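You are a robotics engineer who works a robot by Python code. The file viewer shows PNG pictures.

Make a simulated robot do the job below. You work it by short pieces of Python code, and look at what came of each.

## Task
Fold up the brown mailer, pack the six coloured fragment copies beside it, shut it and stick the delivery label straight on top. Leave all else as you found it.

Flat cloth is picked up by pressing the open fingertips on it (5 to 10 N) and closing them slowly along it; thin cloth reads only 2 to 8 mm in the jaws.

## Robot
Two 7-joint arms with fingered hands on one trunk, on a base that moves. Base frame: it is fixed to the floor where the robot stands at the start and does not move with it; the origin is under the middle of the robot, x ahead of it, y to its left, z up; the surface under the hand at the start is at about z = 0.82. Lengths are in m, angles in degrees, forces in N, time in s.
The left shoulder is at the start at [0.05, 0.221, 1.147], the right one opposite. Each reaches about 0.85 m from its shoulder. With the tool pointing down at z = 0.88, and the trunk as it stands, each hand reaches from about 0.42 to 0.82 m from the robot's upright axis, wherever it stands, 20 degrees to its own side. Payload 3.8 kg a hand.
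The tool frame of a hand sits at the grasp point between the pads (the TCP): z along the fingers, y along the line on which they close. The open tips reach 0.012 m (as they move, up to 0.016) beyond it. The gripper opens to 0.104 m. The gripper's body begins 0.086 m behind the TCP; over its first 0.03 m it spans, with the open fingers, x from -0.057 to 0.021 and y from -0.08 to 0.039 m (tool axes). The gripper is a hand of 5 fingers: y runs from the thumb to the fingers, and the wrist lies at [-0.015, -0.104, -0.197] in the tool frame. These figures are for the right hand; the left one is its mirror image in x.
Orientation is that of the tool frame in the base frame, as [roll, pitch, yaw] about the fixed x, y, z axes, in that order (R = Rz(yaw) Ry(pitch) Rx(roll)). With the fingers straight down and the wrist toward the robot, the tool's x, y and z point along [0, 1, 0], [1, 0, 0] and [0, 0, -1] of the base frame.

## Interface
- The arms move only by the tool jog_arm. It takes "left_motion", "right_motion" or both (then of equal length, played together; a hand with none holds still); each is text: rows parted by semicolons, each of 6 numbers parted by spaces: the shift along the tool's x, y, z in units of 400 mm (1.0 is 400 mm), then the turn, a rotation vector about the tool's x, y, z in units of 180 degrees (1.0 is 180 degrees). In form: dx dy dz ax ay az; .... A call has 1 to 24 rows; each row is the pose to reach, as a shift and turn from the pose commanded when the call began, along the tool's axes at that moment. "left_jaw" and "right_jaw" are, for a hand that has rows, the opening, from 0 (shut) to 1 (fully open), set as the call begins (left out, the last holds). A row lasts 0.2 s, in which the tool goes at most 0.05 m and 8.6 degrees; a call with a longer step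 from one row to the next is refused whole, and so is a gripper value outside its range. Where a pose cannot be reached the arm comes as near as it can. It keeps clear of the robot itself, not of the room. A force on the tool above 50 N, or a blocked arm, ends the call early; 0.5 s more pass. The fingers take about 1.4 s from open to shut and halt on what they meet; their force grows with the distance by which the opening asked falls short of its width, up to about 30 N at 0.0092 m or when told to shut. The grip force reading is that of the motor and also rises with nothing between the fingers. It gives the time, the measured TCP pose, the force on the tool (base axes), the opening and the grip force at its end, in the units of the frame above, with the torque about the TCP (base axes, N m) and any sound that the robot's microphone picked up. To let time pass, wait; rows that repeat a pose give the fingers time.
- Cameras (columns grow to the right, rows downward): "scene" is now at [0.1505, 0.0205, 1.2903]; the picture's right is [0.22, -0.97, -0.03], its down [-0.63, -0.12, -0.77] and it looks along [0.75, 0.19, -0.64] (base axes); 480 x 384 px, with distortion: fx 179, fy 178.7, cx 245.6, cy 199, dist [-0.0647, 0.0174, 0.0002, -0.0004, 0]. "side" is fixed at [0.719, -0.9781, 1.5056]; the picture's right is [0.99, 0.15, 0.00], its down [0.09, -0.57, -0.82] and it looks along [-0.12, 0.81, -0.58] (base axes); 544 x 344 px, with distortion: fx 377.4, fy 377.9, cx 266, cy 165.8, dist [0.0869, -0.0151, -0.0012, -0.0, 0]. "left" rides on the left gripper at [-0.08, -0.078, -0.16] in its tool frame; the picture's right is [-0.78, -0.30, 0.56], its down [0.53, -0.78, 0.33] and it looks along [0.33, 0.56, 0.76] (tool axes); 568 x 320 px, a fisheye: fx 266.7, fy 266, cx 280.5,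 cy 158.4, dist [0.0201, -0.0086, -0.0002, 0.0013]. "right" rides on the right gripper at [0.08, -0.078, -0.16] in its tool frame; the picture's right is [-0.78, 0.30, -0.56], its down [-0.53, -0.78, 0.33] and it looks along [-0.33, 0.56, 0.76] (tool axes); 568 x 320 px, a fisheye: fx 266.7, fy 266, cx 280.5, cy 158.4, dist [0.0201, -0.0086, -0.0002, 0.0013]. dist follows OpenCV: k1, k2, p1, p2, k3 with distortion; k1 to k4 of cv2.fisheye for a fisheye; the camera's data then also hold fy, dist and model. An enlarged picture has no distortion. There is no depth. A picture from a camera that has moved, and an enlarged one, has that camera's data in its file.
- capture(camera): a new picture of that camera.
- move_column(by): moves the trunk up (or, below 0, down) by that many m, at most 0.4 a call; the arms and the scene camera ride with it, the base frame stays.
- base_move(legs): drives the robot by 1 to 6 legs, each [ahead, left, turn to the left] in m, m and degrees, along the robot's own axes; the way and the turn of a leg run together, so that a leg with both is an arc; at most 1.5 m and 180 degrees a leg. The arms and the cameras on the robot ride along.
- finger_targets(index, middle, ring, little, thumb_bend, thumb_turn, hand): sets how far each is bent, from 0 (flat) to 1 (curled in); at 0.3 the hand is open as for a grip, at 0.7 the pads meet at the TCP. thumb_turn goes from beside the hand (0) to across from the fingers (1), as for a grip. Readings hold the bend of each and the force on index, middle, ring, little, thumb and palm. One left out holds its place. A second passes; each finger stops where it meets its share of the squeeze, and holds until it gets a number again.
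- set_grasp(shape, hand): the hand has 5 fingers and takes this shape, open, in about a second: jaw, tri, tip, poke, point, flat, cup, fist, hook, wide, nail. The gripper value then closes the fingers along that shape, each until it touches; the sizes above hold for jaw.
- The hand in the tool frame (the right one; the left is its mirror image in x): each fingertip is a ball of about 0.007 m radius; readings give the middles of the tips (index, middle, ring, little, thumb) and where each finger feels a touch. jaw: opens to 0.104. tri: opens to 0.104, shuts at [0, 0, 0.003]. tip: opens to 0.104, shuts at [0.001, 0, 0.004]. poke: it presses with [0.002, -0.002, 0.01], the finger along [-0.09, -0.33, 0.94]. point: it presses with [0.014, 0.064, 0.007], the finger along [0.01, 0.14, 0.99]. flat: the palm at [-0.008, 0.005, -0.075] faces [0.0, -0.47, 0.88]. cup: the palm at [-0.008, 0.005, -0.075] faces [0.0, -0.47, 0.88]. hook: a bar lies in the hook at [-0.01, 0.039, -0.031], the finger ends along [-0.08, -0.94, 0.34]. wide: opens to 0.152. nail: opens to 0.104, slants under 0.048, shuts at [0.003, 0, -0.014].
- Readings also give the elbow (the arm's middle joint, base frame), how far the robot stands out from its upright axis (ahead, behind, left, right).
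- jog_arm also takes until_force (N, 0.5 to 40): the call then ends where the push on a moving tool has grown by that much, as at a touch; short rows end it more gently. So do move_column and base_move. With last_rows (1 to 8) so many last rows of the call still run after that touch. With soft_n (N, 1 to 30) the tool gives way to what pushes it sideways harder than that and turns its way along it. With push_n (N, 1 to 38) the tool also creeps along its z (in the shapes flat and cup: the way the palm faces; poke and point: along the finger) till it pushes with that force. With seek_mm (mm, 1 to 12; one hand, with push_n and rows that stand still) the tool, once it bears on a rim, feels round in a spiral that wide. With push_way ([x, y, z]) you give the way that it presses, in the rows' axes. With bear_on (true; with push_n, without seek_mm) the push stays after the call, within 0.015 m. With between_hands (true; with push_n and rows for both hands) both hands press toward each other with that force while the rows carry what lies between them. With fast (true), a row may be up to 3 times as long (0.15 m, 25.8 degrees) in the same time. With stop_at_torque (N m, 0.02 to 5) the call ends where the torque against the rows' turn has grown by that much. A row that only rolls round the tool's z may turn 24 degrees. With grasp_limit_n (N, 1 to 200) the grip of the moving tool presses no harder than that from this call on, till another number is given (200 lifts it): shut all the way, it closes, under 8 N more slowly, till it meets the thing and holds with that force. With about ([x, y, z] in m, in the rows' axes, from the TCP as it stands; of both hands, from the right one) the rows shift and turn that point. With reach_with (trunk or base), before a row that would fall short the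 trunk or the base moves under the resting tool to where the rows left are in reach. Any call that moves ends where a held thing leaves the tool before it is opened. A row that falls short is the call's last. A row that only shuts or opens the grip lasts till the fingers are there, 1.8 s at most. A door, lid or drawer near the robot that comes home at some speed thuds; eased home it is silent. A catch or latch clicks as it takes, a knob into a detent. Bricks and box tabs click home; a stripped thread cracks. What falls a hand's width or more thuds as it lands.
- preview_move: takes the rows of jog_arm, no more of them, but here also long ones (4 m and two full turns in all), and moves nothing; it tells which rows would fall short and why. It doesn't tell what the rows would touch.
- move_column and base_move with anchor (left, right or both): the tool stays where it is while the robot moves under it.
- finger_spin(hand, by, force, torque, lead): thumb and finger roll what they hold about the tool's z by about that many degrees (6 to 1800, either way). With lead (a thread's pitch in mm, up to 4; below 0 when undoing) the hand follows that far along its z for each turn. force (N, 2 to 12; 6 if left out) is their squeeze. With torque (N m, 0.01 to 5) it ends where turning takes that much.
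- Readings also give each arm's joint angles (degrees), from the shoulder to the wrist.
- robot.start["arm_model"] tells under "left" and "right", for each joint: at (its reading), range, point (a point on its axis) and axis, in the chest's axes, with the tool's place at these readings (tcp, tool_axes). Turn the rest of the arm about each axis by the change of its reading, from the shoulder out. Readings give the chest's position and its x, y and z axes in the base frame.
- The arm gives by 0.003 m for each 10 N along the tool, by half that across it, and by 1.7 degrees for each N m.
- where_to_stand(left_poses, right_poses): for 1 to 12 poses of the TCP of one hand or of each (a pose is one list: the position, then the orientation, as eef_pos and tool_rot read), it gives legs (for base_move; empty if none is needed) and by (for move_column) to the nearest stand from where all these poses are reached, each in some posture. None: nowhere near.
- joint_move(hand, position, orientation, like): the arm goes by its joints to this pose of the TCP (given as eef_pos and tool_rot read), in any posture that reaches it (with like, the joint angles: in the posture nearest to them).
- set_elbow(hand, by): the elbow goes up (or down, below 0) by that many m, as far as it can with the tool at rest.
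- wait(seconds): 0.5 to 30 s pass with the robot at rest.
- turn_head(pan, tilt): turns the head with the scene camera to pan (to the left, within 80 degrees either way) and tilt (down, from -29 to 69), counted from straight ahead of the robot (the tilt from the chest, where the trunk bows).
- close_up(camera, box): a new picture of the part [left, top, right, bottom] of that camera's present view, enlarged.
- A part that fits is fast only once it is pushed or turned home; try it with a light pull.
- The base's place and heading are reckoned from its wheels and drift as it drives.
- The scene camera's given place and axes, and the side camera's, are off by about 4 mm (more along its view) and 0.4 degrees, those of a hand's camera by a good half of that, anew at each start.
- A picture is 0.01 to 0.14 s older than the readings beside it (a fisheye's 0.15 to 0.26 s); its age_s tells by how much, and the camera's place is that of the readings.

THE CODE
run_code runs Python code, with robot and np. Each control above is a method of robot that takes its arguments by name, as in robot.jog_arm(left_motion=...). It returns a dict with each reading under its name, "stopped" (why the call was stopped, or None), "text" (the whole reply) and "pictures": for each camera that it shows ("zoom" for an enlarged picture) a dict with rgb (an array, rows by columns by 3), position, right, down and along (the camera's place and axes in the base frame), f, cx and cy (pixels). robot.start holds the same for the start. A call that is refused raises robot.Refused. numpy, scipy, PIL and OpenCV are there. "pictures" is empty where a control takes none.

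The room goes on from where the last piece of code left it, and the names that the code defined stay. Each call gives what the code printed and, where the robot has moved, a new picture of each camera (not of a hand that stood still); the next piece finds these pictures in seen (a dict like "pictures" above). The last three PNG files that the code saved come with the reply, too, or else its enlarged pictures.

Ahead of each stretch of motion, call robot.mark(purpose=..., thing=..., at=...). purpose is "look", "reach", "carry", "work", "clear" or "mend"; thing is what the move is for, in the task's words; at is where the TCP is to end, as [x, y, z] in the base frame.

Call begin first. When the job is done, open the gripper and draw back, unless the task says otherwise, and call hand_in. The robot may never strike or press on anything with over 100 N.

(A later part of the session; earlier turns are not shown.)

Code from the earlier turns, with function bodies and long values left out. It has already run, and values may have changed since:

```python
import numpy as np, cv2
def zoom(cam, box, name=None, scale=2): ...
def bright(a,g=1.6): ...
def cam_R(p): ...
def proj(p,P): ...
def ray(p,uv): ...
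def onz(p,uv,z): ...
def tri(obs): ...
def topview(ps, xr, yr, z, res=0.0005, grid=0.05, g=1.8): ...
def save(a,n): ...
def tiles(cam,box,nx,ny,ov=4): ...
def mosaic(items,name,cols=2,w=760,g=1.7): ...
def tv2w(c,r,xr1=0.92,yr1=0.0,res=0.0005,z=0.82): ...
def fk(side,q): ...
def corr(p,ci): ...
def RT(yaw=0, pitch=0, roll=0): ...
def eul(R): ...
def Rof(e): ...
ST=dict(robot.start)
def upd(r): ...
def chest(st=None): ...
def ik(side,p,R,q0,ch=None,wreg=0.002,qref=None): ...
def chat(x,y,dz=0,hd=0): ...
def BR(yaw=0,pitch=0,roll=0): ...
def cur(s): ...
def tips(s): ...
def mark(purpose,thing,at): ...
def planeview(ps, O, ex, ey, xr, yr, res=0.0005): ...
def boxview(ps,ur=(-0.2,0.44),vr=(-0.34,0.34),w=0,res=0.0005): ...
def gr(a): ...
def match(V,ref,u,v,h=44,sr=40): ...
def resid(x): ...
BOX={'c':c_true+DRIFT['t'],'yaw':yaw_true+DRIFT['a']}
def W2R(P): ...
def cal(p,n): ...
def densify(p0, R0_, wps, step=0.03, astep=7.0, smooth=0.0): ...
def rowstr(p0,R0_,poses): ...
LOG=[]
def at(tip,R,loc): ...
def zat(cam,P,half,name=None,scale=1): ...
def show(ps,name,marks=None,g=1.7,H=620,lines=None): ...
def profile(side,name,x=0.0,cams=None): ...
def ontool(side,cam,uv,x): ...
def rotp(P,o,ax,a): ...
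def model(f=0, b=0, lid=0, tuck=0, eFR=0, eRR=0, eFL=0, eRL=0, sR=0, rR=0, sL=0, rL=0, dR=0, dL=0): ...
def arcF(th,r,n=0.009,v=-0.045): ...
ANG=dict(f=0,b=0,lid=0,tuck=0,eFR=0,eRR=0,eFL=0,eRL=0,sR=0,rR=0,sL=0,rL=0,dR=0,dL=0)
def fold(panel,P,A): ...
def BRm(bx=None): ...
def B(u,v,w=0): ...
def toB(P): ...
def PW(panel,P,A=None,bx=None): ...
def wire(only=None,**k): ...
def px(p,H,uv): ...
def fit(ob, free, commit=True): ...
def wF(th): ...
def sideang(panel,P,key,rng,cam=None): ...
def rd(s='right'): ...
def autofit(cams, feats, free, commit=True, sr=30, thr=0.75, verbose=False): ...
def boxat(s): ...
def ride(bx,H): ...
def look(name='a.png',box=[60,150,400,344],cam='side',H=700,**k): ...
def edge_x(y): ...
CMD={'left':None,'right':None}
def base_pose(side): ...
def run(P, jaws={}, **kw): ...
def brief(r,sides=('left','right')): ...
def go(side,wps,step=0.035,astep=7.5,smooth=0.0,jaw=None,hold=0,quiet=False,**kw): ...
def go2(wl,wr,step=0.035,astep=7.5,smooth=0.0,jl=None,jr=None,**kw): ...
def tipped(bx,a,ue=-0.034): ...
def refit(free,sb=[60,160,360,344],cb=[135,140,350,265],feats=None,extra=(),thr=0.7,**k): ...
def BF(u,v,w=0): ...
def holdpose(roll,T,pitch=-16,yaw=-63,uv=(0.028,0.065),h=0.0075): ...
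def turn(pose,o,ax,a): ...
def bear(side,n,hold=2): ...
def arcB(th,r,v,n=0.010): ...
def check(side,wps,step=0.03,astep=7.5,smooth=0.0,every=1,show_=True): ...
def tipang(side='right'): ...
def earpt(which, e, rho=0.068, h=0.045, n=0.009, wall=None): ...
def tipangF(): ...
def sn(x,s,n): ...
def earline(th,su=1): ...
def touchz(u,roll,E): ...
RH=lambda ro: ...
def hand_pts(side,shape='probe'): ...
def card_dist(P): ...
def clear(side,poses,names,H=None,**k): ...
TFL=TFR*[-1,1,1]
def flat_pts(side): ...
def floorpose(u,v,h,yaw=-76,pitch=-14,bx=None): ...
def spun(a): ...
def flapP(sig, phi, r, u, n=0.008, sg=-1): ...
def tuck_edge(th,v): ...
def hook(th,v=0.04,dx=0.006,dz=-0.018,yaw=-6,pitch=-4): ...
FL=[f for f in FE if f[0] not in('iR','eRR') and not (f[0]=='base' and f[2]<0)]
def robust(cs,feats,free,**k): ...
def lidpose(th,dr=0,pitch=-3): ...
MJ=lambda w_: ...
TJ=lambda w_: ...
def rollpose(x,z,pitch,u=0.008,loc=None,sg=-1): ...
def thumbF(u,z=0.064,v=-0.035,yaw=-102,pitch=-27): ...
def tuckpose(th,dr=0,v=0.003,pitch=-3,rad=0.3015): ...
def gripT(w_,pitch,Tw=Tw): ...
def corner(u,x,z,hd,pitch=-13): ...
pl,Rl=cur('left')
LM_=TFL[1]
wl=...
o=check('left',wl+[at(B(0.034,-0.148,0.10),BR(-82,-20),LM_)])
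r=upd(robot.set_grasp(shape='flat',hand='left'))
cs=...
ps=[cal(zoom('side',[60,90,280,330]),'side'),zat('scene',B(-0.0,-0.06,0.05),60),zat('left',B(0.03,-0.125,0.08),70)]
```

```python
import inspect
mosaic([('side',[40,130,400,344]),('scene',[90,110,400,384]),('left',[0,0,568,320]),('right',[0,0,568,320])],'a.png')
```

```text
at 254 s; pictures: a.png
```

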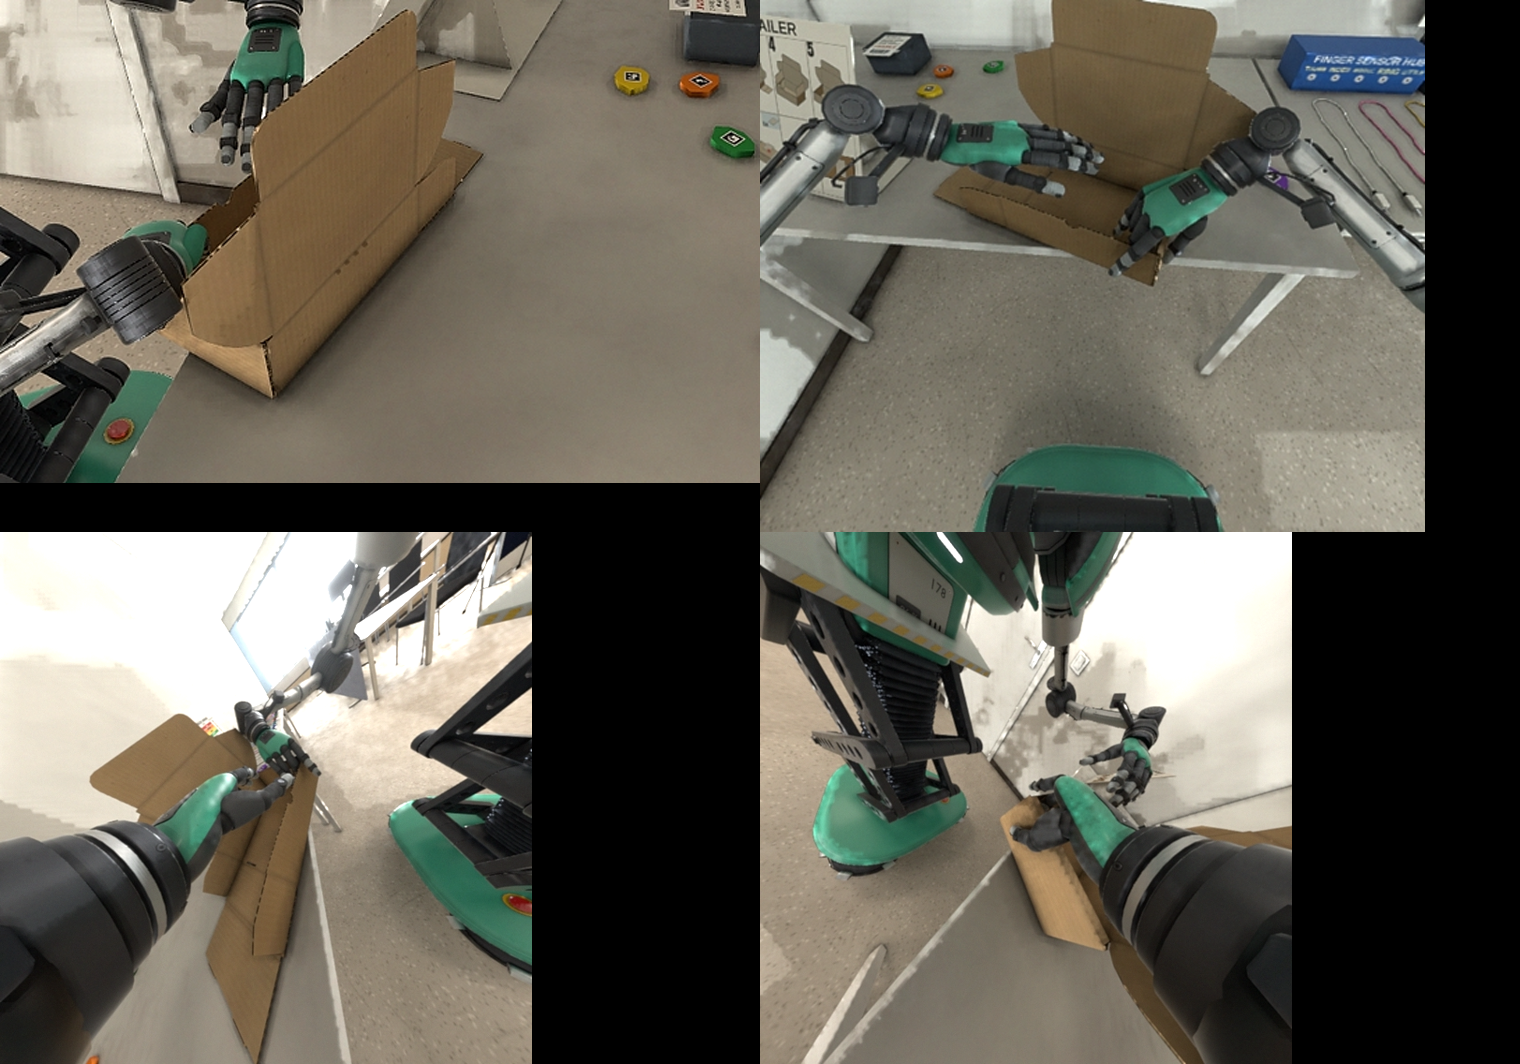

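```python
p=cal(zoom('side',[40,130,400,344]),'side'); s=760/p['rgb'].shape[1]
def U(x,y,s=s): return np.array([(x+.5)/s-.5,(y+.5)/s-.5])
a=onz(p,U(275,399),0.8202); b=onz(p,U(482,152),0.822)
print(a,b)
a=np.ravel(a);b=np.ravel(b)
d=b-a; yaw=np.degrees(np.arctan2(d[1],d[0]))-90; print(yaw,np.linalg.norm(d))
BOX['yaw']=yaw; BOX['c']=np.array([0,0,0.8222]); BOX['c'][:2]=a[:2]-BRm().apply([0.086,-0.131,0])[:2]
ANG['b']=88
print(BOX)
p1=cal(zoom('side',[90,130,330,330]),'side'); p2=cal(zoom('scene',[150,100,340,260]),'scene')
show([p1,p2],'a.png',lines=wire(),H=700)
```

```text
[[ 0.4619 -0.5416  0.8202]] [[ 0.6079 -0.1402  0.822 ]]
-19.984403059795426 0.4271794135529717
{'c': array([ 0.4258, -0.3891,  0.8222]), 'yaw': np.float64(-19.984403059795426), 'pitch': 0, 'roll': 0}
at 254 s; pictures: a.png
```

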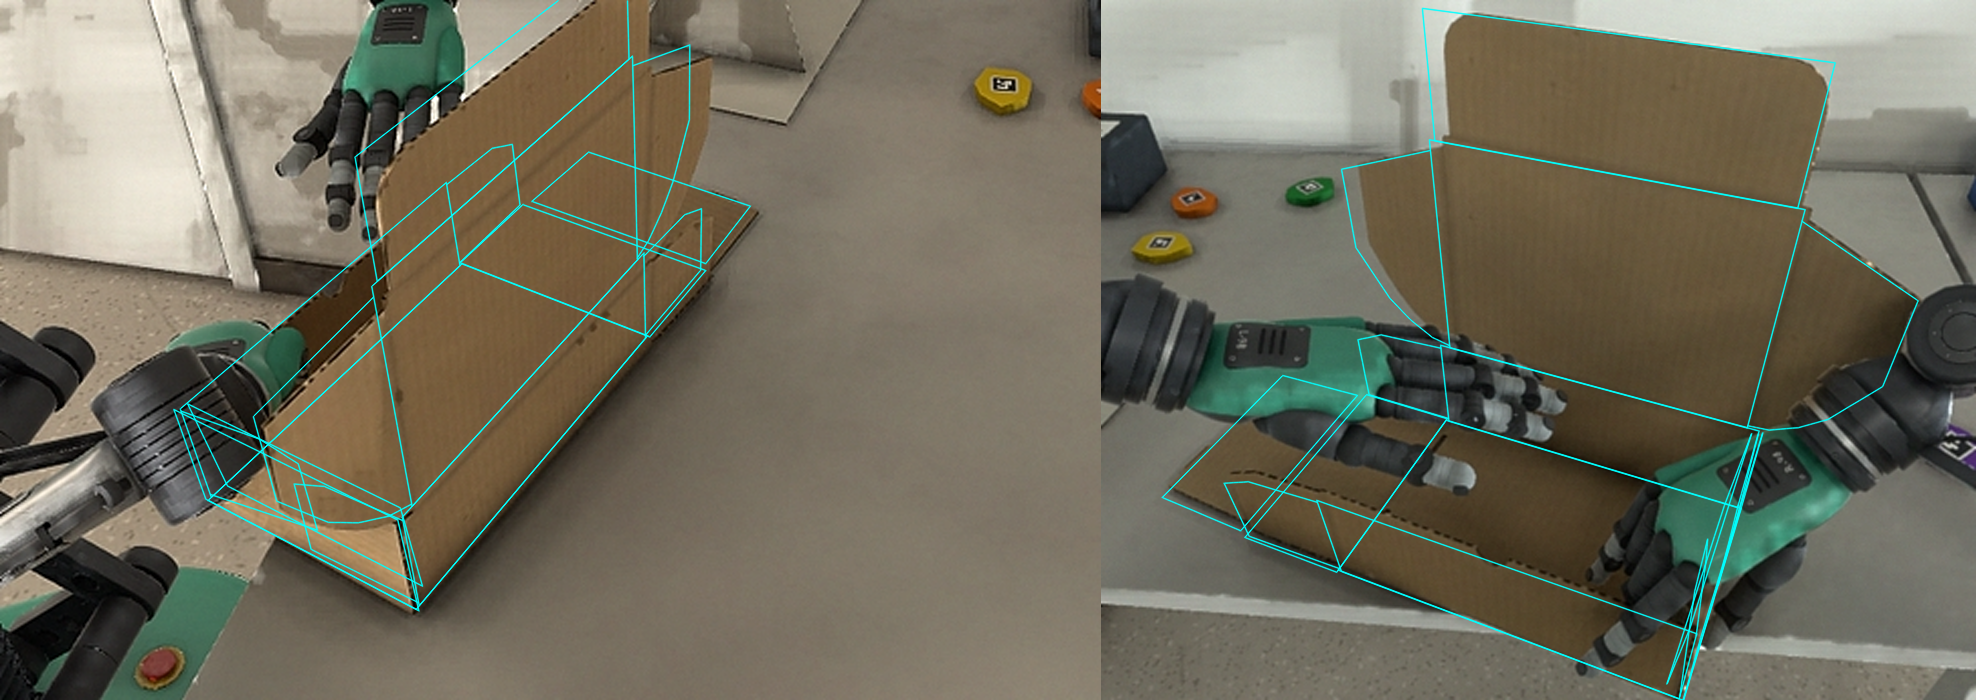

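```python
ANG['b']=85; BOX['yaw']=-20.7; BOX['c'][:2]+= [0.002,-0.002]
cs=[[cal(t,'side') for t in tiles('side',[90,130,330,330],3,3)],[cal(t,'scene') for t in tiles('scene',[150,100,340,260],3,3)]]
ob=robust(cs,FL+[('base',-0.045,-0.1228),('base',0.045,-0.1229)],['x','y','yaw','b'],thr=0.6)
print([(o[2],o[3]) for o in ob])
p1=cal(zoom('side',[90,130,330,330]),'side'); p2=cal(zoom('scene',[150,100,340,260]),'scene')
show([p1,p2],'a.png',lines=wire(),H=700)
pl=zat('left',B(0,-0.12,0.04),45); pr=zat('right',B(0,-0.13,0.05),110); ps=zat('scene',B(0,-0.12,0.04),40)
show([pl,pr,ps],'b.png',H=600,g=2.0)
```

```text
9 features
fit {'c': array([ 0.4288, -0.3877,  0.8222]), 'yaw': -21.48, 'pitch': 0.0, 'roll': 0.0} {'b': 85.8} res [ 2.5 17.3  4.7  2.3  2.   1.9  4.2  5.   4.8]
fit {'c': array([ 0.4288, -0.3877,  0.8222]), 'yaw': -21.48, 'pitch': 0.0, 'roll': 0.0} {'b': 85.8} res [ 2.5 17.3  4.7  2.3  2.   1.9  4.2  5.   4.8]
fit {'c': array([ 0.4279, -0.3896,  0.8222]), 'yaw': -21.52, 'pitch': 0.0, 'roll': 0.0} {'b': 85.8} res [1.3 4.4 2.  3.3 0.7 3.1 4.4 4.2]
[('iL', (0.0788, 0.2972)), ('dL', (0.2392, 0.1903)), ('dR', (0.3003, -0.1904)), ('lid', (0.3322, 0.1182)), ('iL', (-0.0793, 0.2971)), ('dL', (0.2392, 0.1903)), ('lid', (0.3322, 0.1182)), ('lid', (0.3322, -0.1182))]
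at 254 s; pictures: a.png, b.png
```

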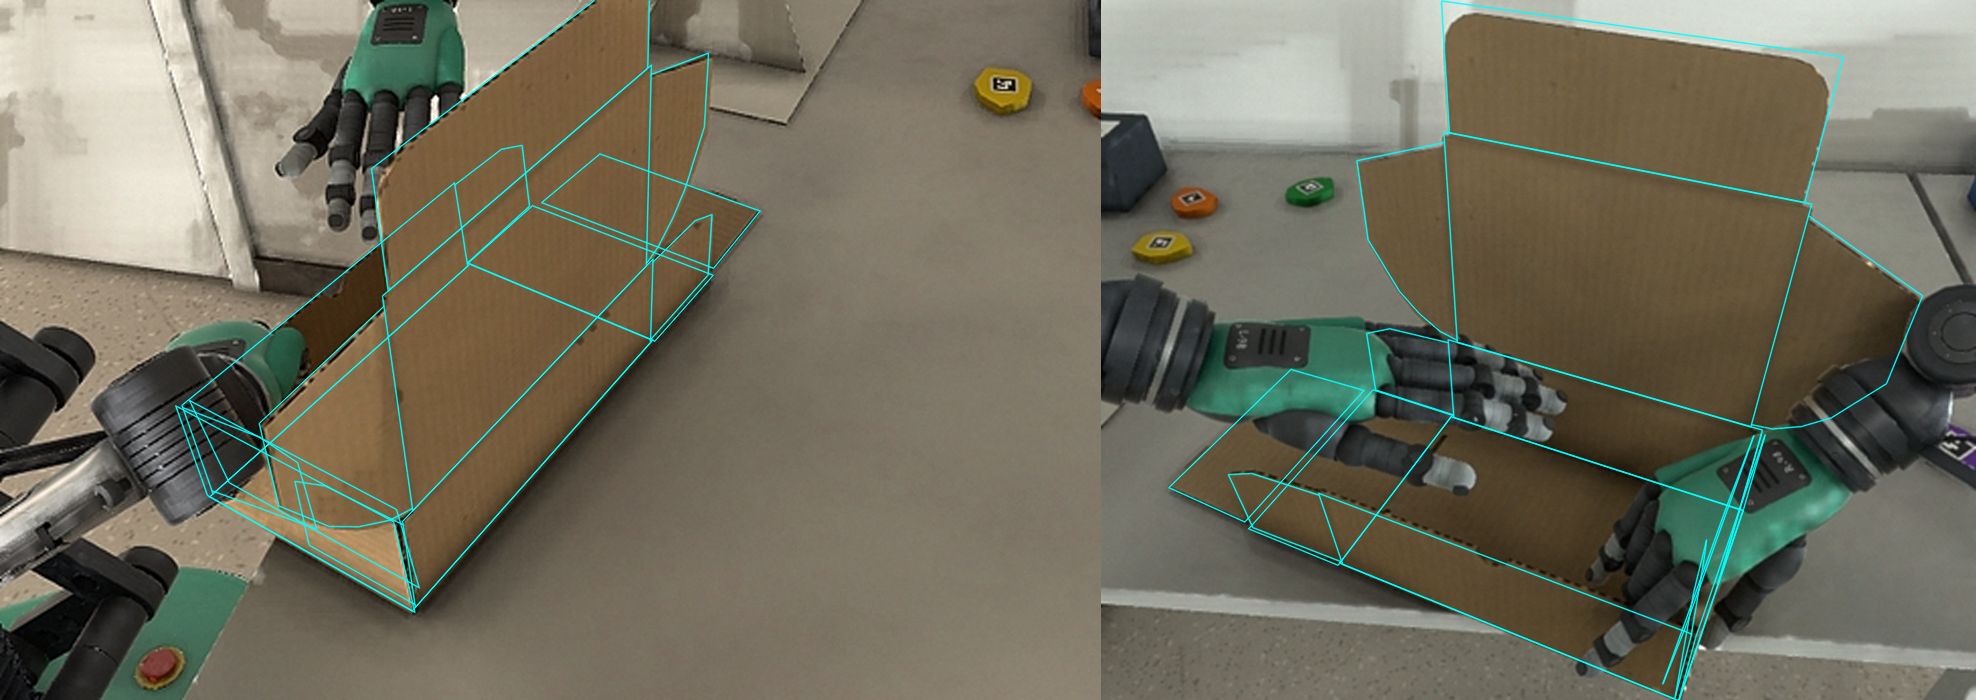

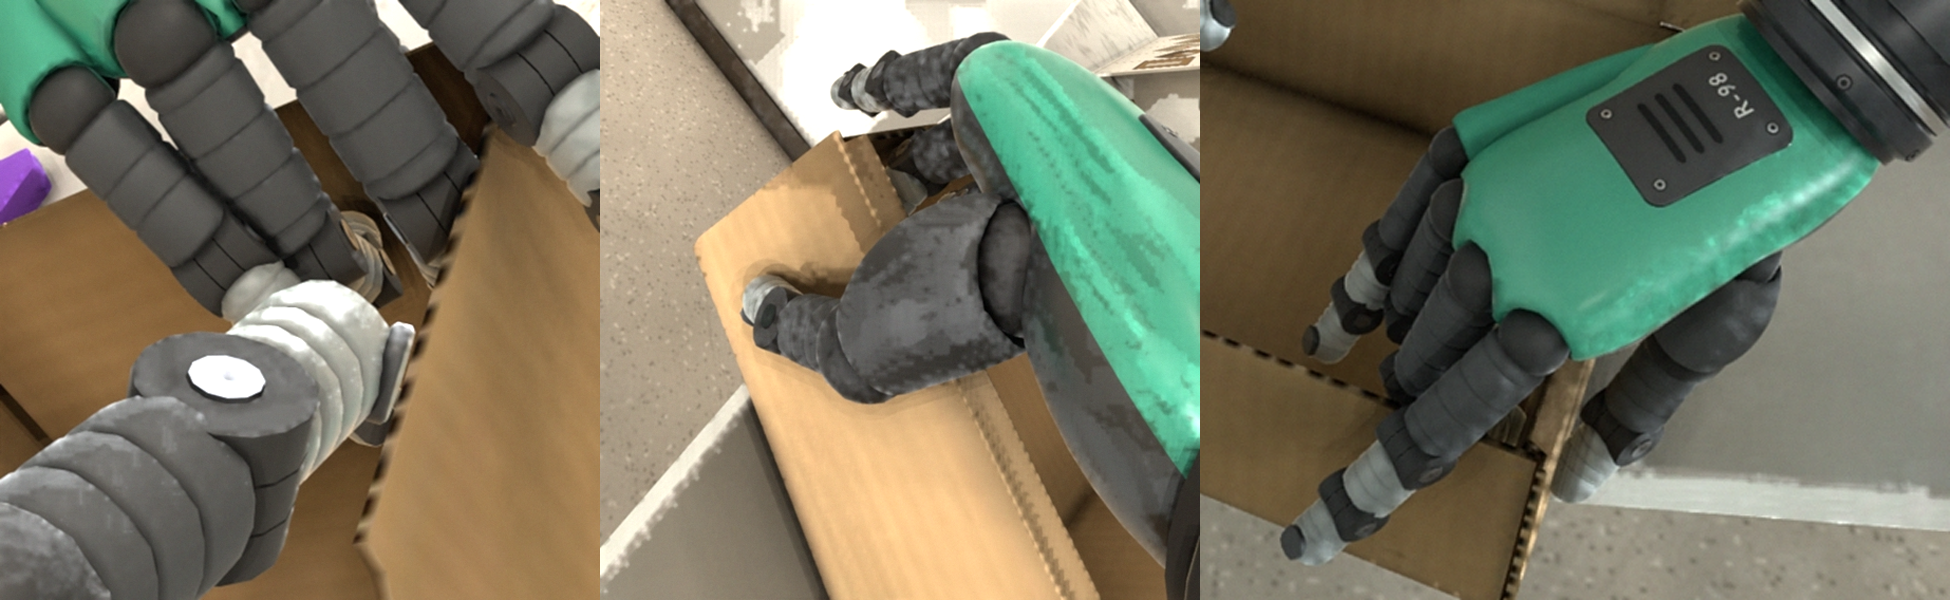

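```python
print(np.round(toB(tips('right')),3)); print(np.round(toB(tips('left')),3))
print(np.round(TFL,4))
pr_,Rr_=cur('right')
KN=np.array([(0.008,0.028,-0.075),(-0.010,0.028,-0.075),(-0.028,0.025,-0.076),(-0.047,0.015,-0.08)])
def rhand():
    pr_,Rr_=cur('right'); T=tips('right'); P=[]
    for k in range(4):
        a=pr_+Rr_@KN[k]; d=np.linalg.norm(T[k]-a); L=0.088 if k<3 else 0.072
        bulge=np.sqrt(max(L*L-d*d,0))/2
        n=Rr_@np.array([0,1,-0.2]); n-=n@(T[k]-a)/d*(T[k]-a)/d; n/=np.linalg.norm(n)
        for t in np.linspace(0,1,6): P.append((*(a+(T[k]-a)*t+n*bulge*np.sin(np.pi*t)*0.8),0.009))
    for q in [(-0.047,0.015,-0.08,.012),(-0.046,-0.008,-0.095,.014),(-0.042,-0.03,-0.11,.016),(-0.03,-0.05,-0.125,.025),(-0.015,-0.065,-0.14,.035),(-0.015,-0.085,-0.168,.04),(-0.015,-0.104,-0.197,.05),(-0.02,0.0,-0.09,.016),(0.005,0.0,-0.09,.016),(0.0,-0.04,-0.085,.018),(0,-0.04,-0.05,.013)]:
        P.append((*(pr_+Rr_@np.array(q[:3])),q[3]))
    return np.array(P)
RH=rhand(); print(np.round(toB(RH[-11:,:3]),3))
def lflat():
    H=list(flat_pts('left'))
    for k in range(4):
        a=KN[k]*[-1,1,1]
        for t in (0.25,0.5,0.75): H.append((*(a+(TFL[k]-a)*t),0.009))
    return np.array(H)
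HLF=lflat()
def gap(p,R,H=HLF):
    P=p+H[:,:3]@R.T; D=np.linalg.norm(P[:,None]-RH[None,:,:3],axis=2)-H[:,3][:,None]-RH[:,3][None]
    i,j=np.unravel_index(D.argmin(),D.shape); return round(D.min(),3),int(i),int(j)
for hd in (-70,-80,-90,-100):
  for pit in (-20,-10):
    for u in (0.035,0.045):
        ps=at(B(u,-0.135,0.096),BR(hd,pit),TFL[1])
        print(hd,pit,u,gap(*ps),np.round(toB(ps[0]+TFL@ps[1].T)[:4],3).tolist()); clear('left',[ps],['lid','back','dL','dR','tuck'],H=HLF)
```

```text
[[-0.112 -0.076  0.059]
 [-0.051 -0.111  0.046]
 [-0.033 -0.112  0.06 ]
 [-0.055 -0.059  0.064]
 [-0.052 -0.133  0.036]]
[[-0.041 -0.014  0.163]
 [-0.017 -0.011  0.162]
 [-0.005  0.01   0.161]
 [ 0.001  0.042  0.165]
 [-0.095  0.007  0.172]]
[[-0.0114  0.094  -0.0215]
 [ 0.0111  0.106  -0.0195]
 [ 0.0329  0.098  -0.0245]
 [ 0.0547  0.0735 -0.034 ]
 [-0.0413  0.0558 -0.0469]]
[[-0.025 -0.085  0.124]
 [-0.007 -0.104  0.134]
 [ 0.008 -0.124  0.144]
 [ 0.016 -0.148  0.154]
 [ 0.018 -0.172  0.165]
 [ 0.036 -0.189  0.188]
 [ 0.054 -0.207  0.212]
 [-0.032 -0.116  0.131]
 [-0.049 -0.134  0.131]
 [-0.019 -0.157  0.117]
 [-0.024 -0.152  0.083]]
-70 -20 0.035 (np.float64(-0.001), 5, 20) [[0.01, -0.131, 0.094], [0.035, -0.135, 0.096], [0.052, -0.119, 0.098], [0.064, -0.087, 0.099]]
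  tip [ 0.01  -0.131  0.094] box 0.020(3) card 0.245(13) table 0.088(0)
-70 -20 0.045 (np.float64(-0.005), 5, 19) [[0.02, -0.131, 0.094], [0.045, -0.135, 0.096], [0.062, -0.119, 0.098], [0.074, -0.087, 0.099]]
  tip [ 0.02  -0.131  0.094] box 0.010(3) card 0.245(13) table 0.088(0)
-70 -10 0.035 (np.float64(-0.003), 4, 31) [[0.01, -0.131, 0.096], [0.035, -0.135, 0.096], [0.052, -0.119, 0.1], [0.064, -0.088, 0.105]]
  tip [ 0.01  -0.131  0.096] box 0.021(3) card 0.267(13) table 0.090(0)
-70 -10 0.045 (np.float64(-0.004), 5, 24) [[0.02, -0.131, 0.096], [0.045, -0.135, 0.096], [0.062, -0.119, 0.1], [0.074, -0.088, 0.105]]
  tip [ 0.02  -0.131  0.096] box 0.011(3) card 0.267(13) table 0.090(0)
-80 -20 0.035 (np.float64(-0.006), 4, 19) [[0.011, -0.127, 0.094], [0.035, -0.135, 0.096], [0.055, -0.122, 0.098], [0.072, -0.092, 0.099]]
  tip [ 0.011 -0.127  0.094] box 0.013(3) card 0.237(13) table 0.088(0)
-80 -20 0.045 (np.float64(0.001), 4, 19) [[0.021, -0.127, 0.094], [0.045, -0.135, 0.096], [0.065, -0.122, 0.098], [0.082, -0.092, 0.099]]
  tip [ 0.021 -0.127  0.094] box 0.003(3) card 0.238(13) table 0.088(0)
-80 -10 0.035 (np.float64(-0.01), 4, 24) [[0.011, -0.127, 0.096], [0.035, -0.135, 0.096], [0.055, -0.123, 0.1], [0.072, -0.093, 0.105]]
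  tip [ 0.011 -0.127  0.096] box 0.013(3) card 0.258(13) table 0.090(0)
-80 -10 0.045 (np.float64(-0.006), 4, 24) [[0.021, -0.127, 0.096], [0.045, -0.135, 0.096], [0.065, -0.123, 0.1], [0.082, -0.093, 0.105]]
  tip [ 0.021 -0.127  0.096] box 0.003(3) card 0.259(13) table 0.090(0)
-90 -20 0.035 (np.float64(-0.002), 4, 19) [[0.012, -0.123, 0.094], [0.035, -0.135, 0.096], [0.057, -0.126, 0.098], [0.079, -0.1, 0.099]]
  tip [ 0.012 -0.123  0.094] box 0.006(3) card 0.241(13) table 0.088(0)
-90 -20 0.045 (np.float64(0.006), 4, 24) [[0.022, -0.123, 0.094], [0.045, -0.135, 0.096], [0.067, -0.126, 0.098], [0.089, -0.1, 0.099]]
  tip [ 0.022 -0.123  0.094] box -0.004(3) card 0.244(13) table 0.088(0)
-90 -10 0.035 (np.float64(-0.008), 4, 24) [[0.012, -0.123, 0.096], [0.035, -0.135, 0.096], [0.057, -0.126, 0.1], [0.079, -0.1, 0.105]]
  tip [ 0.012 -0.123  0.096] box 0.006(3) card 0.260(13) table 0.090(0)
-90 -10 0.045 (np.float64(-0.0), 4, 24) [[0.023, -0.123, 0.096], [0.045, -0.135, 0.096], [0.067, -0.126, 0.1], [0.089, -0.1, 0.105]]
  tip [ 0.023 -0.123  0.096] box -0.003(3) card 0.261(13) table 0.090(0)
-100 -20 0.035 (np.float64(0.009), 4, 19) [[0.015, -0.119, 0.094], [0.035, -0.135, 0.096], [0.058, -0.13, 0.098], [0.084, -0.108, 0.099]]
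  tip [ 0.015 -0.119  0.094] box -0.035(13) card 0.258(13) table 0.088(0)
-100 -20 0.045 (np.float64(0.016), 4, 24) [[0.025, -0.119, 0.094], [0.045, -0.135, 0.096], [0.068, -0.13, 0.098], [0.094, -0.108, 0.099]]
  tip [ 0.025 -0.119  0.094] box -0.045(13) card 0.262(13) table 0.088(0)
-100 -10 0.035 (np.float64(0.003), 4, 24) [[0.015, -0.119, 0.096], [0.035, -0.135, 0.096], [0.058, -0.13, 0.1], [0.084, -0.109, 0.105]]
  tip [ 0.015 -0.119  0.096] box -0.029(13) card 0.272(13) table 0.090(0)
-100 -10 0.045 (np.float64(0.011), 4, 24) [[0.025, -0.119, 0.096], [0.045, -0.135, 0.096], [0.068, -0.13, 0.1], [0.094, -0.109, 0.105]]
  tip [ 0.025 -0.119  0.096] box -0.039(13) card 0.275(13) table 0.090(0)
at 254 s; pictures: none, as the robot has not moved
```

```python
print([k for k in ST if k.startswith('right_')])
print(ST['right_finger bends'] if 'right_finger bends' in ST else None, ST['right_finger forces'],ST['right_wrist_force'])
def l2():
    H=[(*TFL[0],.008),(*TFL[1],.008)]
    for k in range(2):
        a=KN[k]*[-1,1,1]
        for t in (0,0.25,0.5,0.75): H.append((*(a+(TFL[k]-a)*t),0.009))
    H+=[(0.028,0.028,-0.04,.009),(0.046,0.018,-0.05,.009),(0.047,0.015,-0.08,.012),(0.045,-0.03,-0.11,.016),(0.015,-0.065,-0.14,.04),(0.015,-0.104,-0.197,.055),(-0.08,-0.078,-0.16,.03),(0,-0.008,0.003,.009),(0,-0.035,-0.025,.012),(0,-0.04,-0.06,.016)]
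    return np.array(H)
HL2=l2()
for hd in (-75,-82,-88):
  for pit in (-20,-12):
    for u in (0.04,0.05):
        ps=at(B(u,-0.137,0.094),BR(hd,pit),TFL[1])
        print(hd,pit,u,gap(*ps,H=HL2),np.round(toB(ps[0]+TFL@ps[1].T)[:2],3).tolist()); clear('left',[ps],['lid','back','dL','dR','tuck','front','eFL','eRL','base'],H=HL2)
```

```text
['right_eef_pos', 'right_tool_rot', 'right_wrist_force', 'right_wrist_torque', 'right_width', 'right_grasp_force', 'right_shape', 'right_bend', 'right_finger forces', 'right_fingertips', 'right_joint angles', 'right_elbow', 'right_mean force', 'right_touch', 'right_still pressing with']
None [0.0, 9.7, 8.9, 0.1, 16.7, 0.0] [0.6, 0.8, 0.0]
-75 -20 0.04 (np.float64(0.01), 4, 25) [[0.015, -0.131, 0.092], [0.04, -0.137, 0.094]]
  tip [ 0.015 -0.131  0.092] box 0.025(17) card 0.236(15) table 0.027(17)
-75 -20 0.05 (np.float64(0.016), 4, 25) [[0.025, -0.131, 0.092], [0.05, -0.137, 0.094]]
  tip [ 0.025 -0.131  0.092] box 0.022(11) card 0.237(15) table 0.027(17)
-75 -12 0.04 (np.float64(0.004), 4, 25) [[0.015, -0.131, 0.093], [0.04, -0.137, 0.094]]
  tip [ 0.015 -0.131  0.093] box 0.033(11) card 0.253(15) table 0.041(17)
-75 -12 0.05 (np.float64(0.01), 4, 25) [[0.025, -0.131, 0.093], [0.05, -0.137, 0.094]]
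  tip [ 0.025 -0.131  0.093] box 0.023(11) card 0.254(15) table 0.041(17)
-82 -20 0.04 (np.float64(0.014), 4, 25) [[0.016, -0.128, 0.092], [0.04, -0.137, 0.094]]
  tip [ 0.016 -0.128  0.092] box 0.020(12) card 0.234(15) table 0.027(17)
-82 -20 0.05 (np.float64(0.021), 4, 25) [[0.026, -0.128, 0.092], [0.05, -0.137, 0.094]]
  tip [ 0.026 -0.128  0.092] box 0.010(12) card 0.236(15) table 0.027(17)
-82 -12 0.04 (np.float64(0.009), 4, 25) [[0.016, -0.128, 0.093], [0.04, -0.137, 0.094]]
  tip [ 0.016 -0.128  0.093] box 0.021(12) card 0.250(15) table 0.041(17)
-82 -12 0.05 (np.float64(0.016), 4, 25) [[0.026, -0.128, 0.093], [0.05, -0.137, 0.094]]
  tip [ 0.026 -0.128  0.093] box 0.011(12) card 0.251(15) table 0.041(17)
-88 -20 0.04 (np.float64(0.019), 4, 25) [[0.017, -0.126, 0.092], [0.04, -0.137, 0.094]]
  tip [ 0.017 -0.126  0.092] box 0.008(15) card 0.238(15) table 0.027(17)
-88 -20 0.05 (np.float64(0.025), 4, 25) [[0.027, -0.126, 0.092], [0.05, -0.137, 0.094]]
  tip [ 0.027 -0.126  0.092] box -0.002(15) card 0.240(15) table 0.027(17)
-88 -12 0.04 (np.float64(0.013), 4, 25) [[0.017, -0.126, 0.093], [0.04, -0.137, 0.094]]
  tip [ 0.017 -0.126  0.093] box 0.010(12) card 0.252(15) table 0.041(17)
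-88 -12 0.05 (np.float64(0.021), 4, 25) [[0.027, -0.126, 0.093], [0.05, -0.137, 0.094]]
  tip [ 0.027 -0.126  0.093] box -0.000(12) card 0.253(15) table 0.041(17)
at 254 s; pictures: none, as the robot has not moved
```

```python
wp=[at(B(0.040,-0.075,0.128),BR(-73,-20),TFL[1]),at(B(0.045,-0.115,0.112),BR(-76,-20),TFL[1]),at(B(0.044,-0.139,0.108),BR(-76,-20),TFL[1])]
ps=densify(*cur('left'),wp,0.03,7.5,1.0)
for q in ps: print(gap(*q,H=HL2),end=' ')
print(); clear('left',ps,['lid','back','dL','dR','tuck','front','eFL','eRL','base'],H=HL2)
o=check('left',wp+[at(B(0.044,-0.139,0.08),BR(-76,-20),TFL[1])])
print(ST['right_bend'],ST['left_bend'], np.round(o[-1][3],3))
```

```text
(np.float64(0.042), 0, 24) (np.float64(0.026), 0, 24) (np.float64(0.018), 0, 24) (np.float64(0.011), 0, 25) (np.float64(0.008), 5, 25) (np.float64(0.002), 4, 25) 
  tip [-0.026 -0.03   0.152] box 0.020(18) card 0.173(15) table 0.088(17)
  tip [-0.01  -0.046  0.142] box 0.028(18) card 0.170(15) table 0.077(17)
  tip [ 0.004 -0.062  0.132] box 0.047(18) card 0.174(15) table 0.067(17)
  tip [ 0.014 -0.082  0.122] box 0.037(11) card 0.189(15) table 0.057(17)
  tip [ 0.018 -0.106  0.112] box 0.030(11) card 0.212(15) table 0.048(17)
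  tip [ 0.019 -0.133  0.106] box 0.028(11) card 0.238(15) table 0.041(17)
left 7 rows; max err 0.0 0.0 qmin [ 38.  20. -40.  83.  89. -80. -63.] qmax [ 50.  41. -26. 108.  94. -73. -47.]
  preview: every row is in reach | left fingertips at the last pose, as now bent (base frame): [[0.399, -0.521, 0.901], [0.419, -0.535, 0.9], [0.441, -0.527, 0.899], [0.466, -0.505, 0.903], [0.37, -0.471, 0.91]]
[0.24, 0.74, 0.8, 0.45, 0.61, 0.98] [0.02, 0.02, 0.04, 0.06, 0.33, 0.1] [[-0.017 -0.259  1.148]
 [-0.017 -0.19   1.148]
 [ 0.035 -0.16   1.084]
 [ 0.179 -0.108  0.945]
 [ 0.278 -0.155  0.947]
 [ 0.455 -0.279  0.997]
 [ 0.449 -0.325  0.967]]
at 254 s; pictures: scene, side
```

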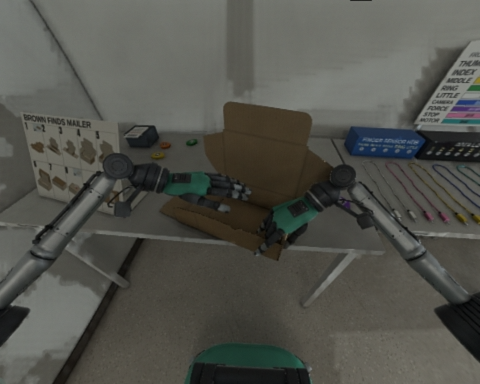

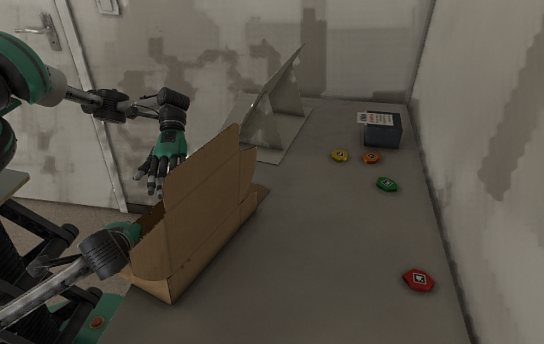

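```python
wp=[at(B(0.044,-0.075,0.126),BR(-73,-20),TFL[1]),at(B(0.050,-0.115,0.109),BR(-77,-20),TFL[1]),at(B(0.050,-0.138,0.105),BR(-77,-20),TFL[1])]
dn=at(B(0.050,-0.138,0.082),BR(-77,-20),TFL[1])
mark('reach','right end wall of the mailer',dn[0])
r=upd(robot.finger_targets(hand='left',index=0.02,middle=0.02,ring=0.95,little=0.95,thumb_bend=0.7,thumb_turn=1.0)); brief(r,('left',))
p_,R_=cur('left'); TL2=(tips('left')-p_)@R_; print(np.round(TL2,4))
r=go('left',wp,step=0.03,smooth=1.0)
print(np.round(toB(tips('left')),3), rd('right'))
if not r['stopped'] and np.linalg.norm(ST['left_wrist_force'])<3:
    mark('work','right end wall of the mailer',dn[0])
    r=go('left',[dn],step=0.005,until_force=4)
    print(np.round(toB(tips('left')),3), rd('right'), ST.get('left_touch'))
pl=zat('left',B(0.03,-0.12,0.06),70); pr=zat('right',B(0.02,-0.13,0.07),110); ps=zat('scene',B(0,-0.12,0.06),45)
show([pl,pr,ps],'b.png',H=600,g=2.0)
```

```text
t 255.6 stopped None
  left [0.3797, -0.305, 0.9325] [160.2, -0.1, 11.2] F [0.3, 0.1, 0.0] w 0.0918 g 0.0 ff [0.1, 0.0, 0.1, 0.1, 0.0, 0.0] q [32, 46, -21, 114, 94, -70, -43]
  > left_mean force: [0.21, 0.17, -0.23]
  > right_mean force: [0.46, 0.47, -0.65]
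  > right_touch: [-, [-0.0072, -0.0056, 0.0007], [-0.0177, -0.0158, -0.0146], -, [0.0029, -0.0146, 0.004]]
[[-0.0121  0.0932 -0.0217]
 [ 0.0104  0.1043 -0.0171]
 [ 0.0317  0.0392  0.0055]
 [ 0.0536  0.0239 -0.009 ]
 [-0.0728  0.0076 -0.0286]]
t 257.6 stopped None
  left [0.4264, -0.4428, 0.8732] [159.8, -0.1, -8.5] F [0.1, 0.6, -0.9] w 0.0987 g 0.1 ff [0.0, 0.1, 0.0, 0.0, 0.1, 0.0] q [50, 19, -40, 82, 90, -78, -62]
  > right_touch: [-, [-0.0066, -0.0057, -0.0006], [-0.0172, -0.0164, -0.0151], -, [0.0033, -0.0158, 0.0038]]
   err mm [-0.2 -0.   0.6] rows 6
[[ 0.024 -0.131  0.104]
 [ 0.049 -0.137  0.103]
 [ 0.034 -0.013  0.076]
 [ 0.049 -0.022  0.07 ]
 [-0.033 -0.049  0.052]] (257.6, [0.1, 10.4, 8.4, 0.0, 16.8, 0.1], [0.3, 0.4, -1.4], [0.46, 0.47, -0.65])
t 259.3 stopped stopped in row 5 (left hand): the force on the tool changed by as much as was asked; the commanded pose now lies on the row's line, as far along as the tool got
  left [0.4279, -0.4434, 0.8551] [159.4, -0.3, -8.5] F [-1.0, -1.4, 2.2] w 0.0907 g 2.1 ff [3.5, 0.3, 0.1, 0.0, 0.0, 0.0] q [49, 18, -40, 80, 90, -77, -65]
  > left_touch: [[-0.0095, 0.0851, -0.0255], -, -, -, -]
  > right_touch: [-, [-0.0075, -0.0055, -0.0003], [-0.0182, -0.016, -0.0151], -, [0.0023, -0.0144, 0.0033]]
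   err mm [ 1.3 -0.6  5.5] rows 5
[[ 0.027 -0.13   0.086]
 [ 0.05  -0.135  0.084]
 [ 0.037 -0.012  0.078]
 [ 0.05  -0.006  0.075]
 [ 0.018 -0.044  0.027]] (259.3, [0.0, 9.3, 8.5, 0.0, 15.3, 0.1], [1.0, 1.5, -2.2], [0.46, 0.47, -0.65]) [[-0.0095, 0.0851, -0.0255], None, None, None, None]
at 259 s; pictures: scene, left, side, b.png
```

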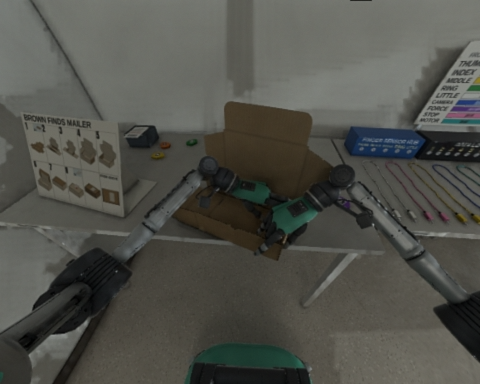

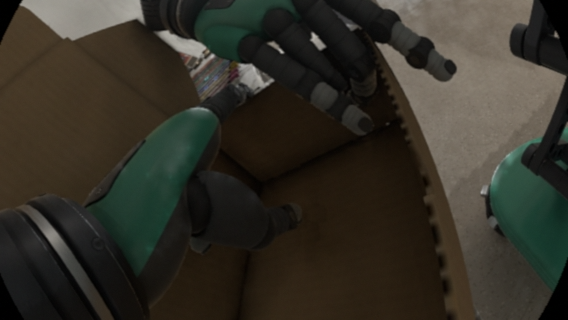

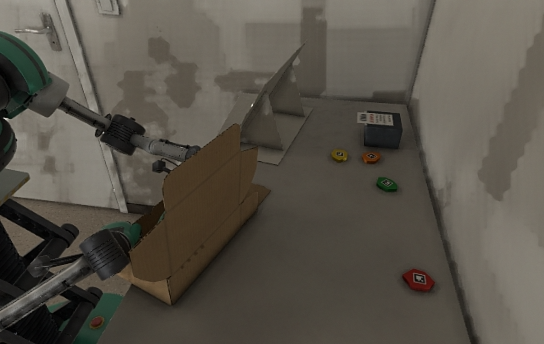

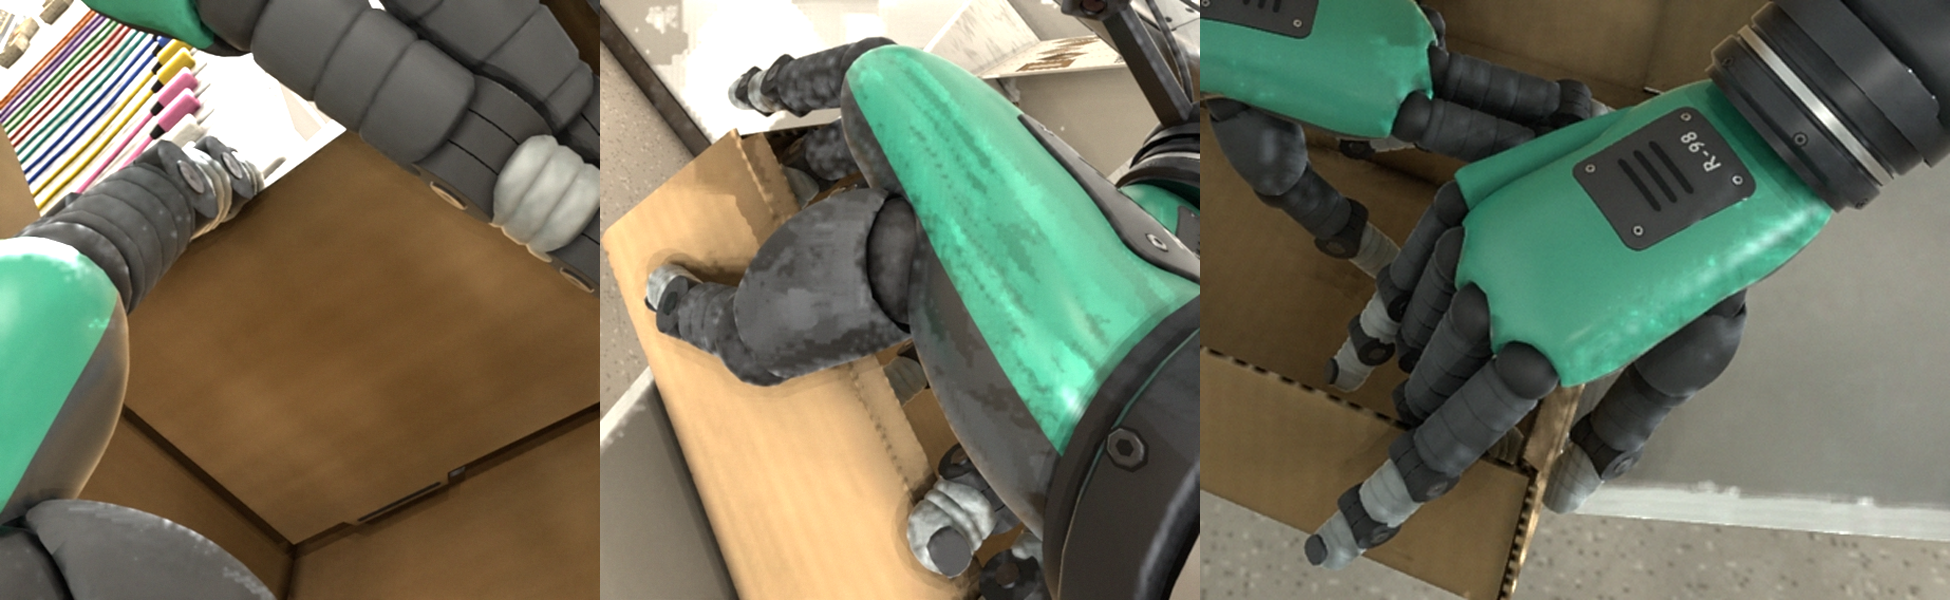

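```python
r=bear('left',16,hold=5); print(np.round(toB(tips('left'))[:2],4), rd('right'))
pl=zat('left',B(0.045,-0.12,0.01),40)
if 'click' not in r['text']:
    r=go('right',[base_pose('right')],hold=2,grasp_limit_n=7); brief(r,('left',)); print(np.round(toB(tips('left'))[:2],4), rd('right'))
pl2=zat('left',B(0.045,-0.12,0.01),40); pr=zat('right',B(0.02,-0.13,0.07),110)
show([pl,pl2,pr],'b.png',H=600,g=2.0)
```

```text
t 261.0 stopped None
  left [0.4289, -0.4448, 0.8469] [158.0, -0.6, -8.6] F [-0.1, -0.4, 12.8] w 0.0984 g 6.6 ff [1.7, 11.1, 0.0, 0.0, 0.0, 0.0] q [48, 18, -39, 79, 91, -76, -67]
  > left_mean force: [-0.16, 0.87, 8.72]
  > left_still pressing with: 16
  > left_touch: [[-0.0113, 0.0885, -0.0299], [0.0108, 0.0932, -0.0283], -, -, -]
  > right_mean force: [1.32, -0.07, -2.86]
  > right_touch: [-, [-0.0058, -0.0053, -0.0011], [-0.018, -0.0172, -0.0143], -, [0.0013, -0.015, 0.0029]]
   err mm [ 0.7 -1.8 -6.9] rows 6
[[ 0.027  -0.1331  0.0887]
 [ 0.0521 -0.1374  0.0834]] (261.0, [0.0, 8.3, 7.8, 0.0, 14.9, 0.1], [1.2, 1.2, -3.0], [1.32, -0.07, -2.86])
t 262.1 stopped None
  right [0.3292, -0.4754, 0.8626] [167.3, -0.3, -155.7] F [0.5, 0.1, -4.9] w 0.07 g 6.7 ff [0.0, 2.9, 4.0, 0.0, 6.2, 0.0] q [41, 34, -36, 102, 95, -92, -67]
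  > left_mean force: [-0.68, -0.75, 15.45]
  > left_still pressing with: 16
  > left_touch: [[-0.0104, 0.0858, -0.0287], [0.0122, 0.0903, -0.026], -, -, -]
  > right_mean force: [1.35, 0.36, -5.1]
  > right_touch: [-, [-0.0066, -0.0063, -0.0052], [-0.0187, -0.0161, -0.0148], -, [0.0014, -0.0148, 0.0037]]
   err mm [-1.1  1.4 -2.1] rows 3
t 262.1 stopped None
  left [0.4265, -0.4465, 0.85] [157.6, -0.6, -8.7] F [-2.4, -1.3, 16.9] w 0.0925 g 8.7 ff [8.3, 8.8, 0.0, 0.0, 0.0, 0.1] q [48, 18, -39, 79, 91, -76, -68]
  > left_mean force: [-0.68, -0.75, 15.45]
  > left_still pressing with: 16
  > left_touch: [[-0.0104, 0.0858, -0.0287], [0.0122, 0.0903, -0.026], -, -, -]
  > right_mean force: [1.35, 0.36, -5.1]
  > right_touch: [-, [-0.0066, -0.0063, -0.0052], [-0.0187, -0.0161, -0.0148], -, [0.0014, -0.0148, 0.0037]]
[[ 0.0268 -0.1324  0.0863]
 [ 0.0511 -0.1388  0.0852]] (262.1, [0.0, 2.9, 4.0, 0.0, 6.2, 0.0], [0.5, 0.1, -4.9], [1.35, 0.36, -5.1])
at 262 s; pictures: scene, left, side, b.png
```

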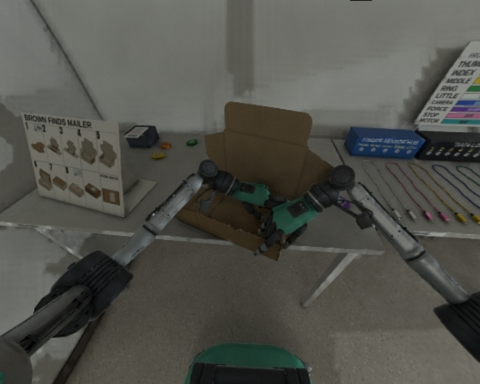

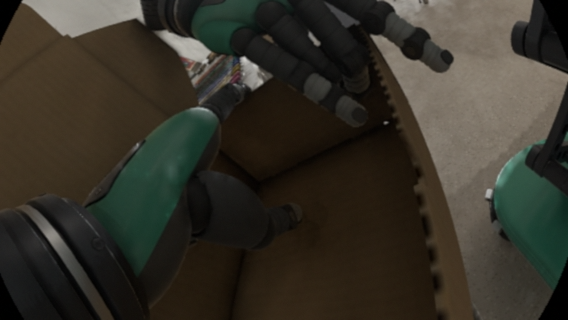

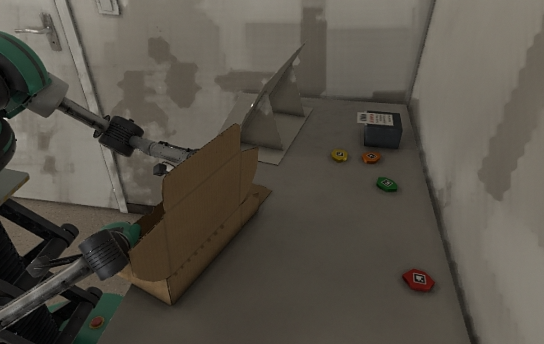

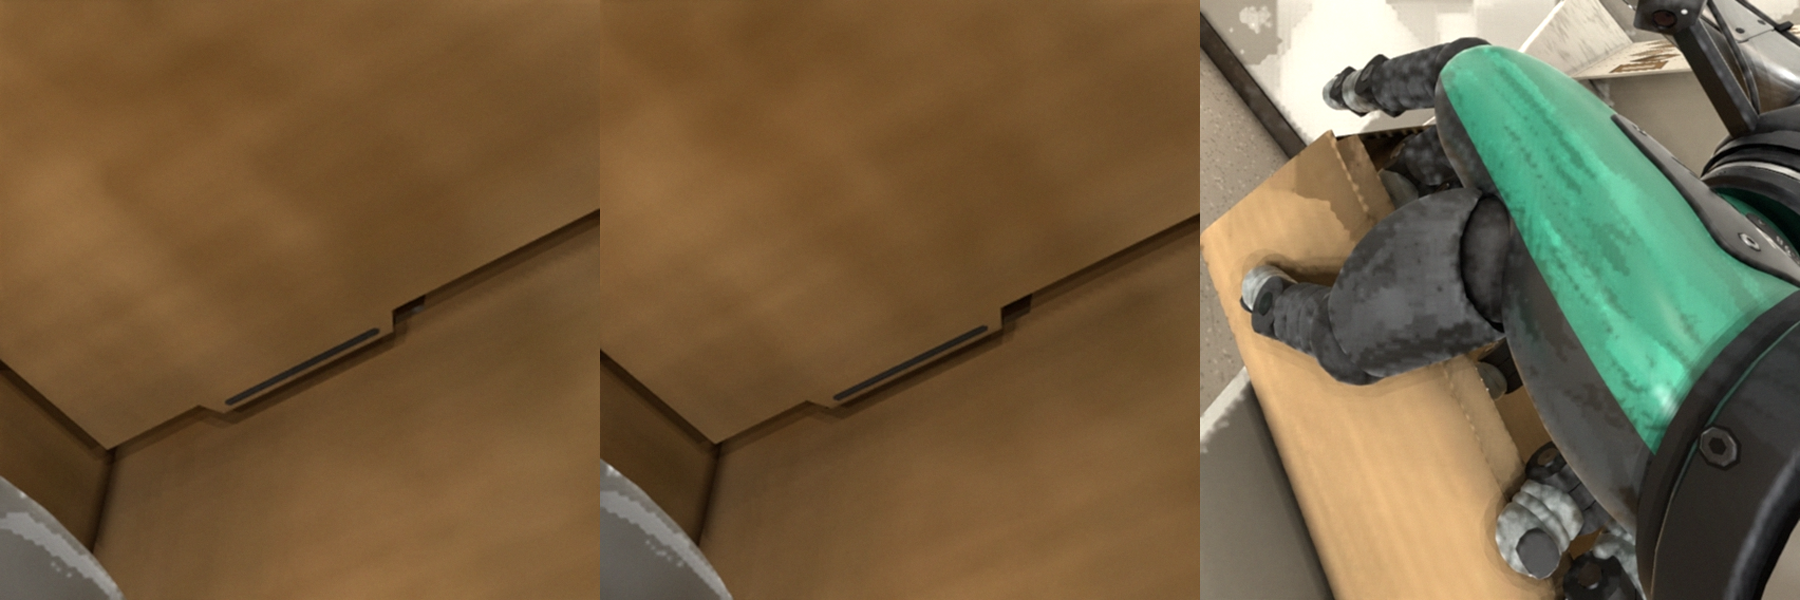

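```python
pz=zat('left',B(0.04,-0.12,0.0),22); pf=zat('left',B(-0.05,-0.12,0.0),40)
show([pz,pf],'a.png',H=900,g=2.4)
print(np.round(toB(pz['position']),3),pz['rgb'].shape)
s=600/pl2['rgb'].shape[0]
for nm,(x,y) in dict(slotR=(430,308),slotRfar=(430,294),tabR=(402,329),tabRsh=(402,341),tabL=(232,407),corner=(116,445),footR=(402,310)).items():
    print(nm,np.round(toB(np.ravel(onz(pl2,np.array([(x+.5)/s-.5,(y+.5)/s-.5]),0.8222))),4))
```

```text
[-0.087  0.061  0.142] (568, 568, 3)
slotR [ 0.0316 -0.12    0.    ]
slotRfar [ 0.0317 -0.1227  0.    ]
tabR [ 0.0361 -0.1186  0.    ]
tabRsh [ 0.0359 -0.1163  0.    ]
tabL [ 0.0661 -0.1194  0.    ]
corner [ 0.0896 -0.1233  0.    ]
footR [ 0.0364 -0.1223  0.    ]
at 262 s; pictures: a.png
```

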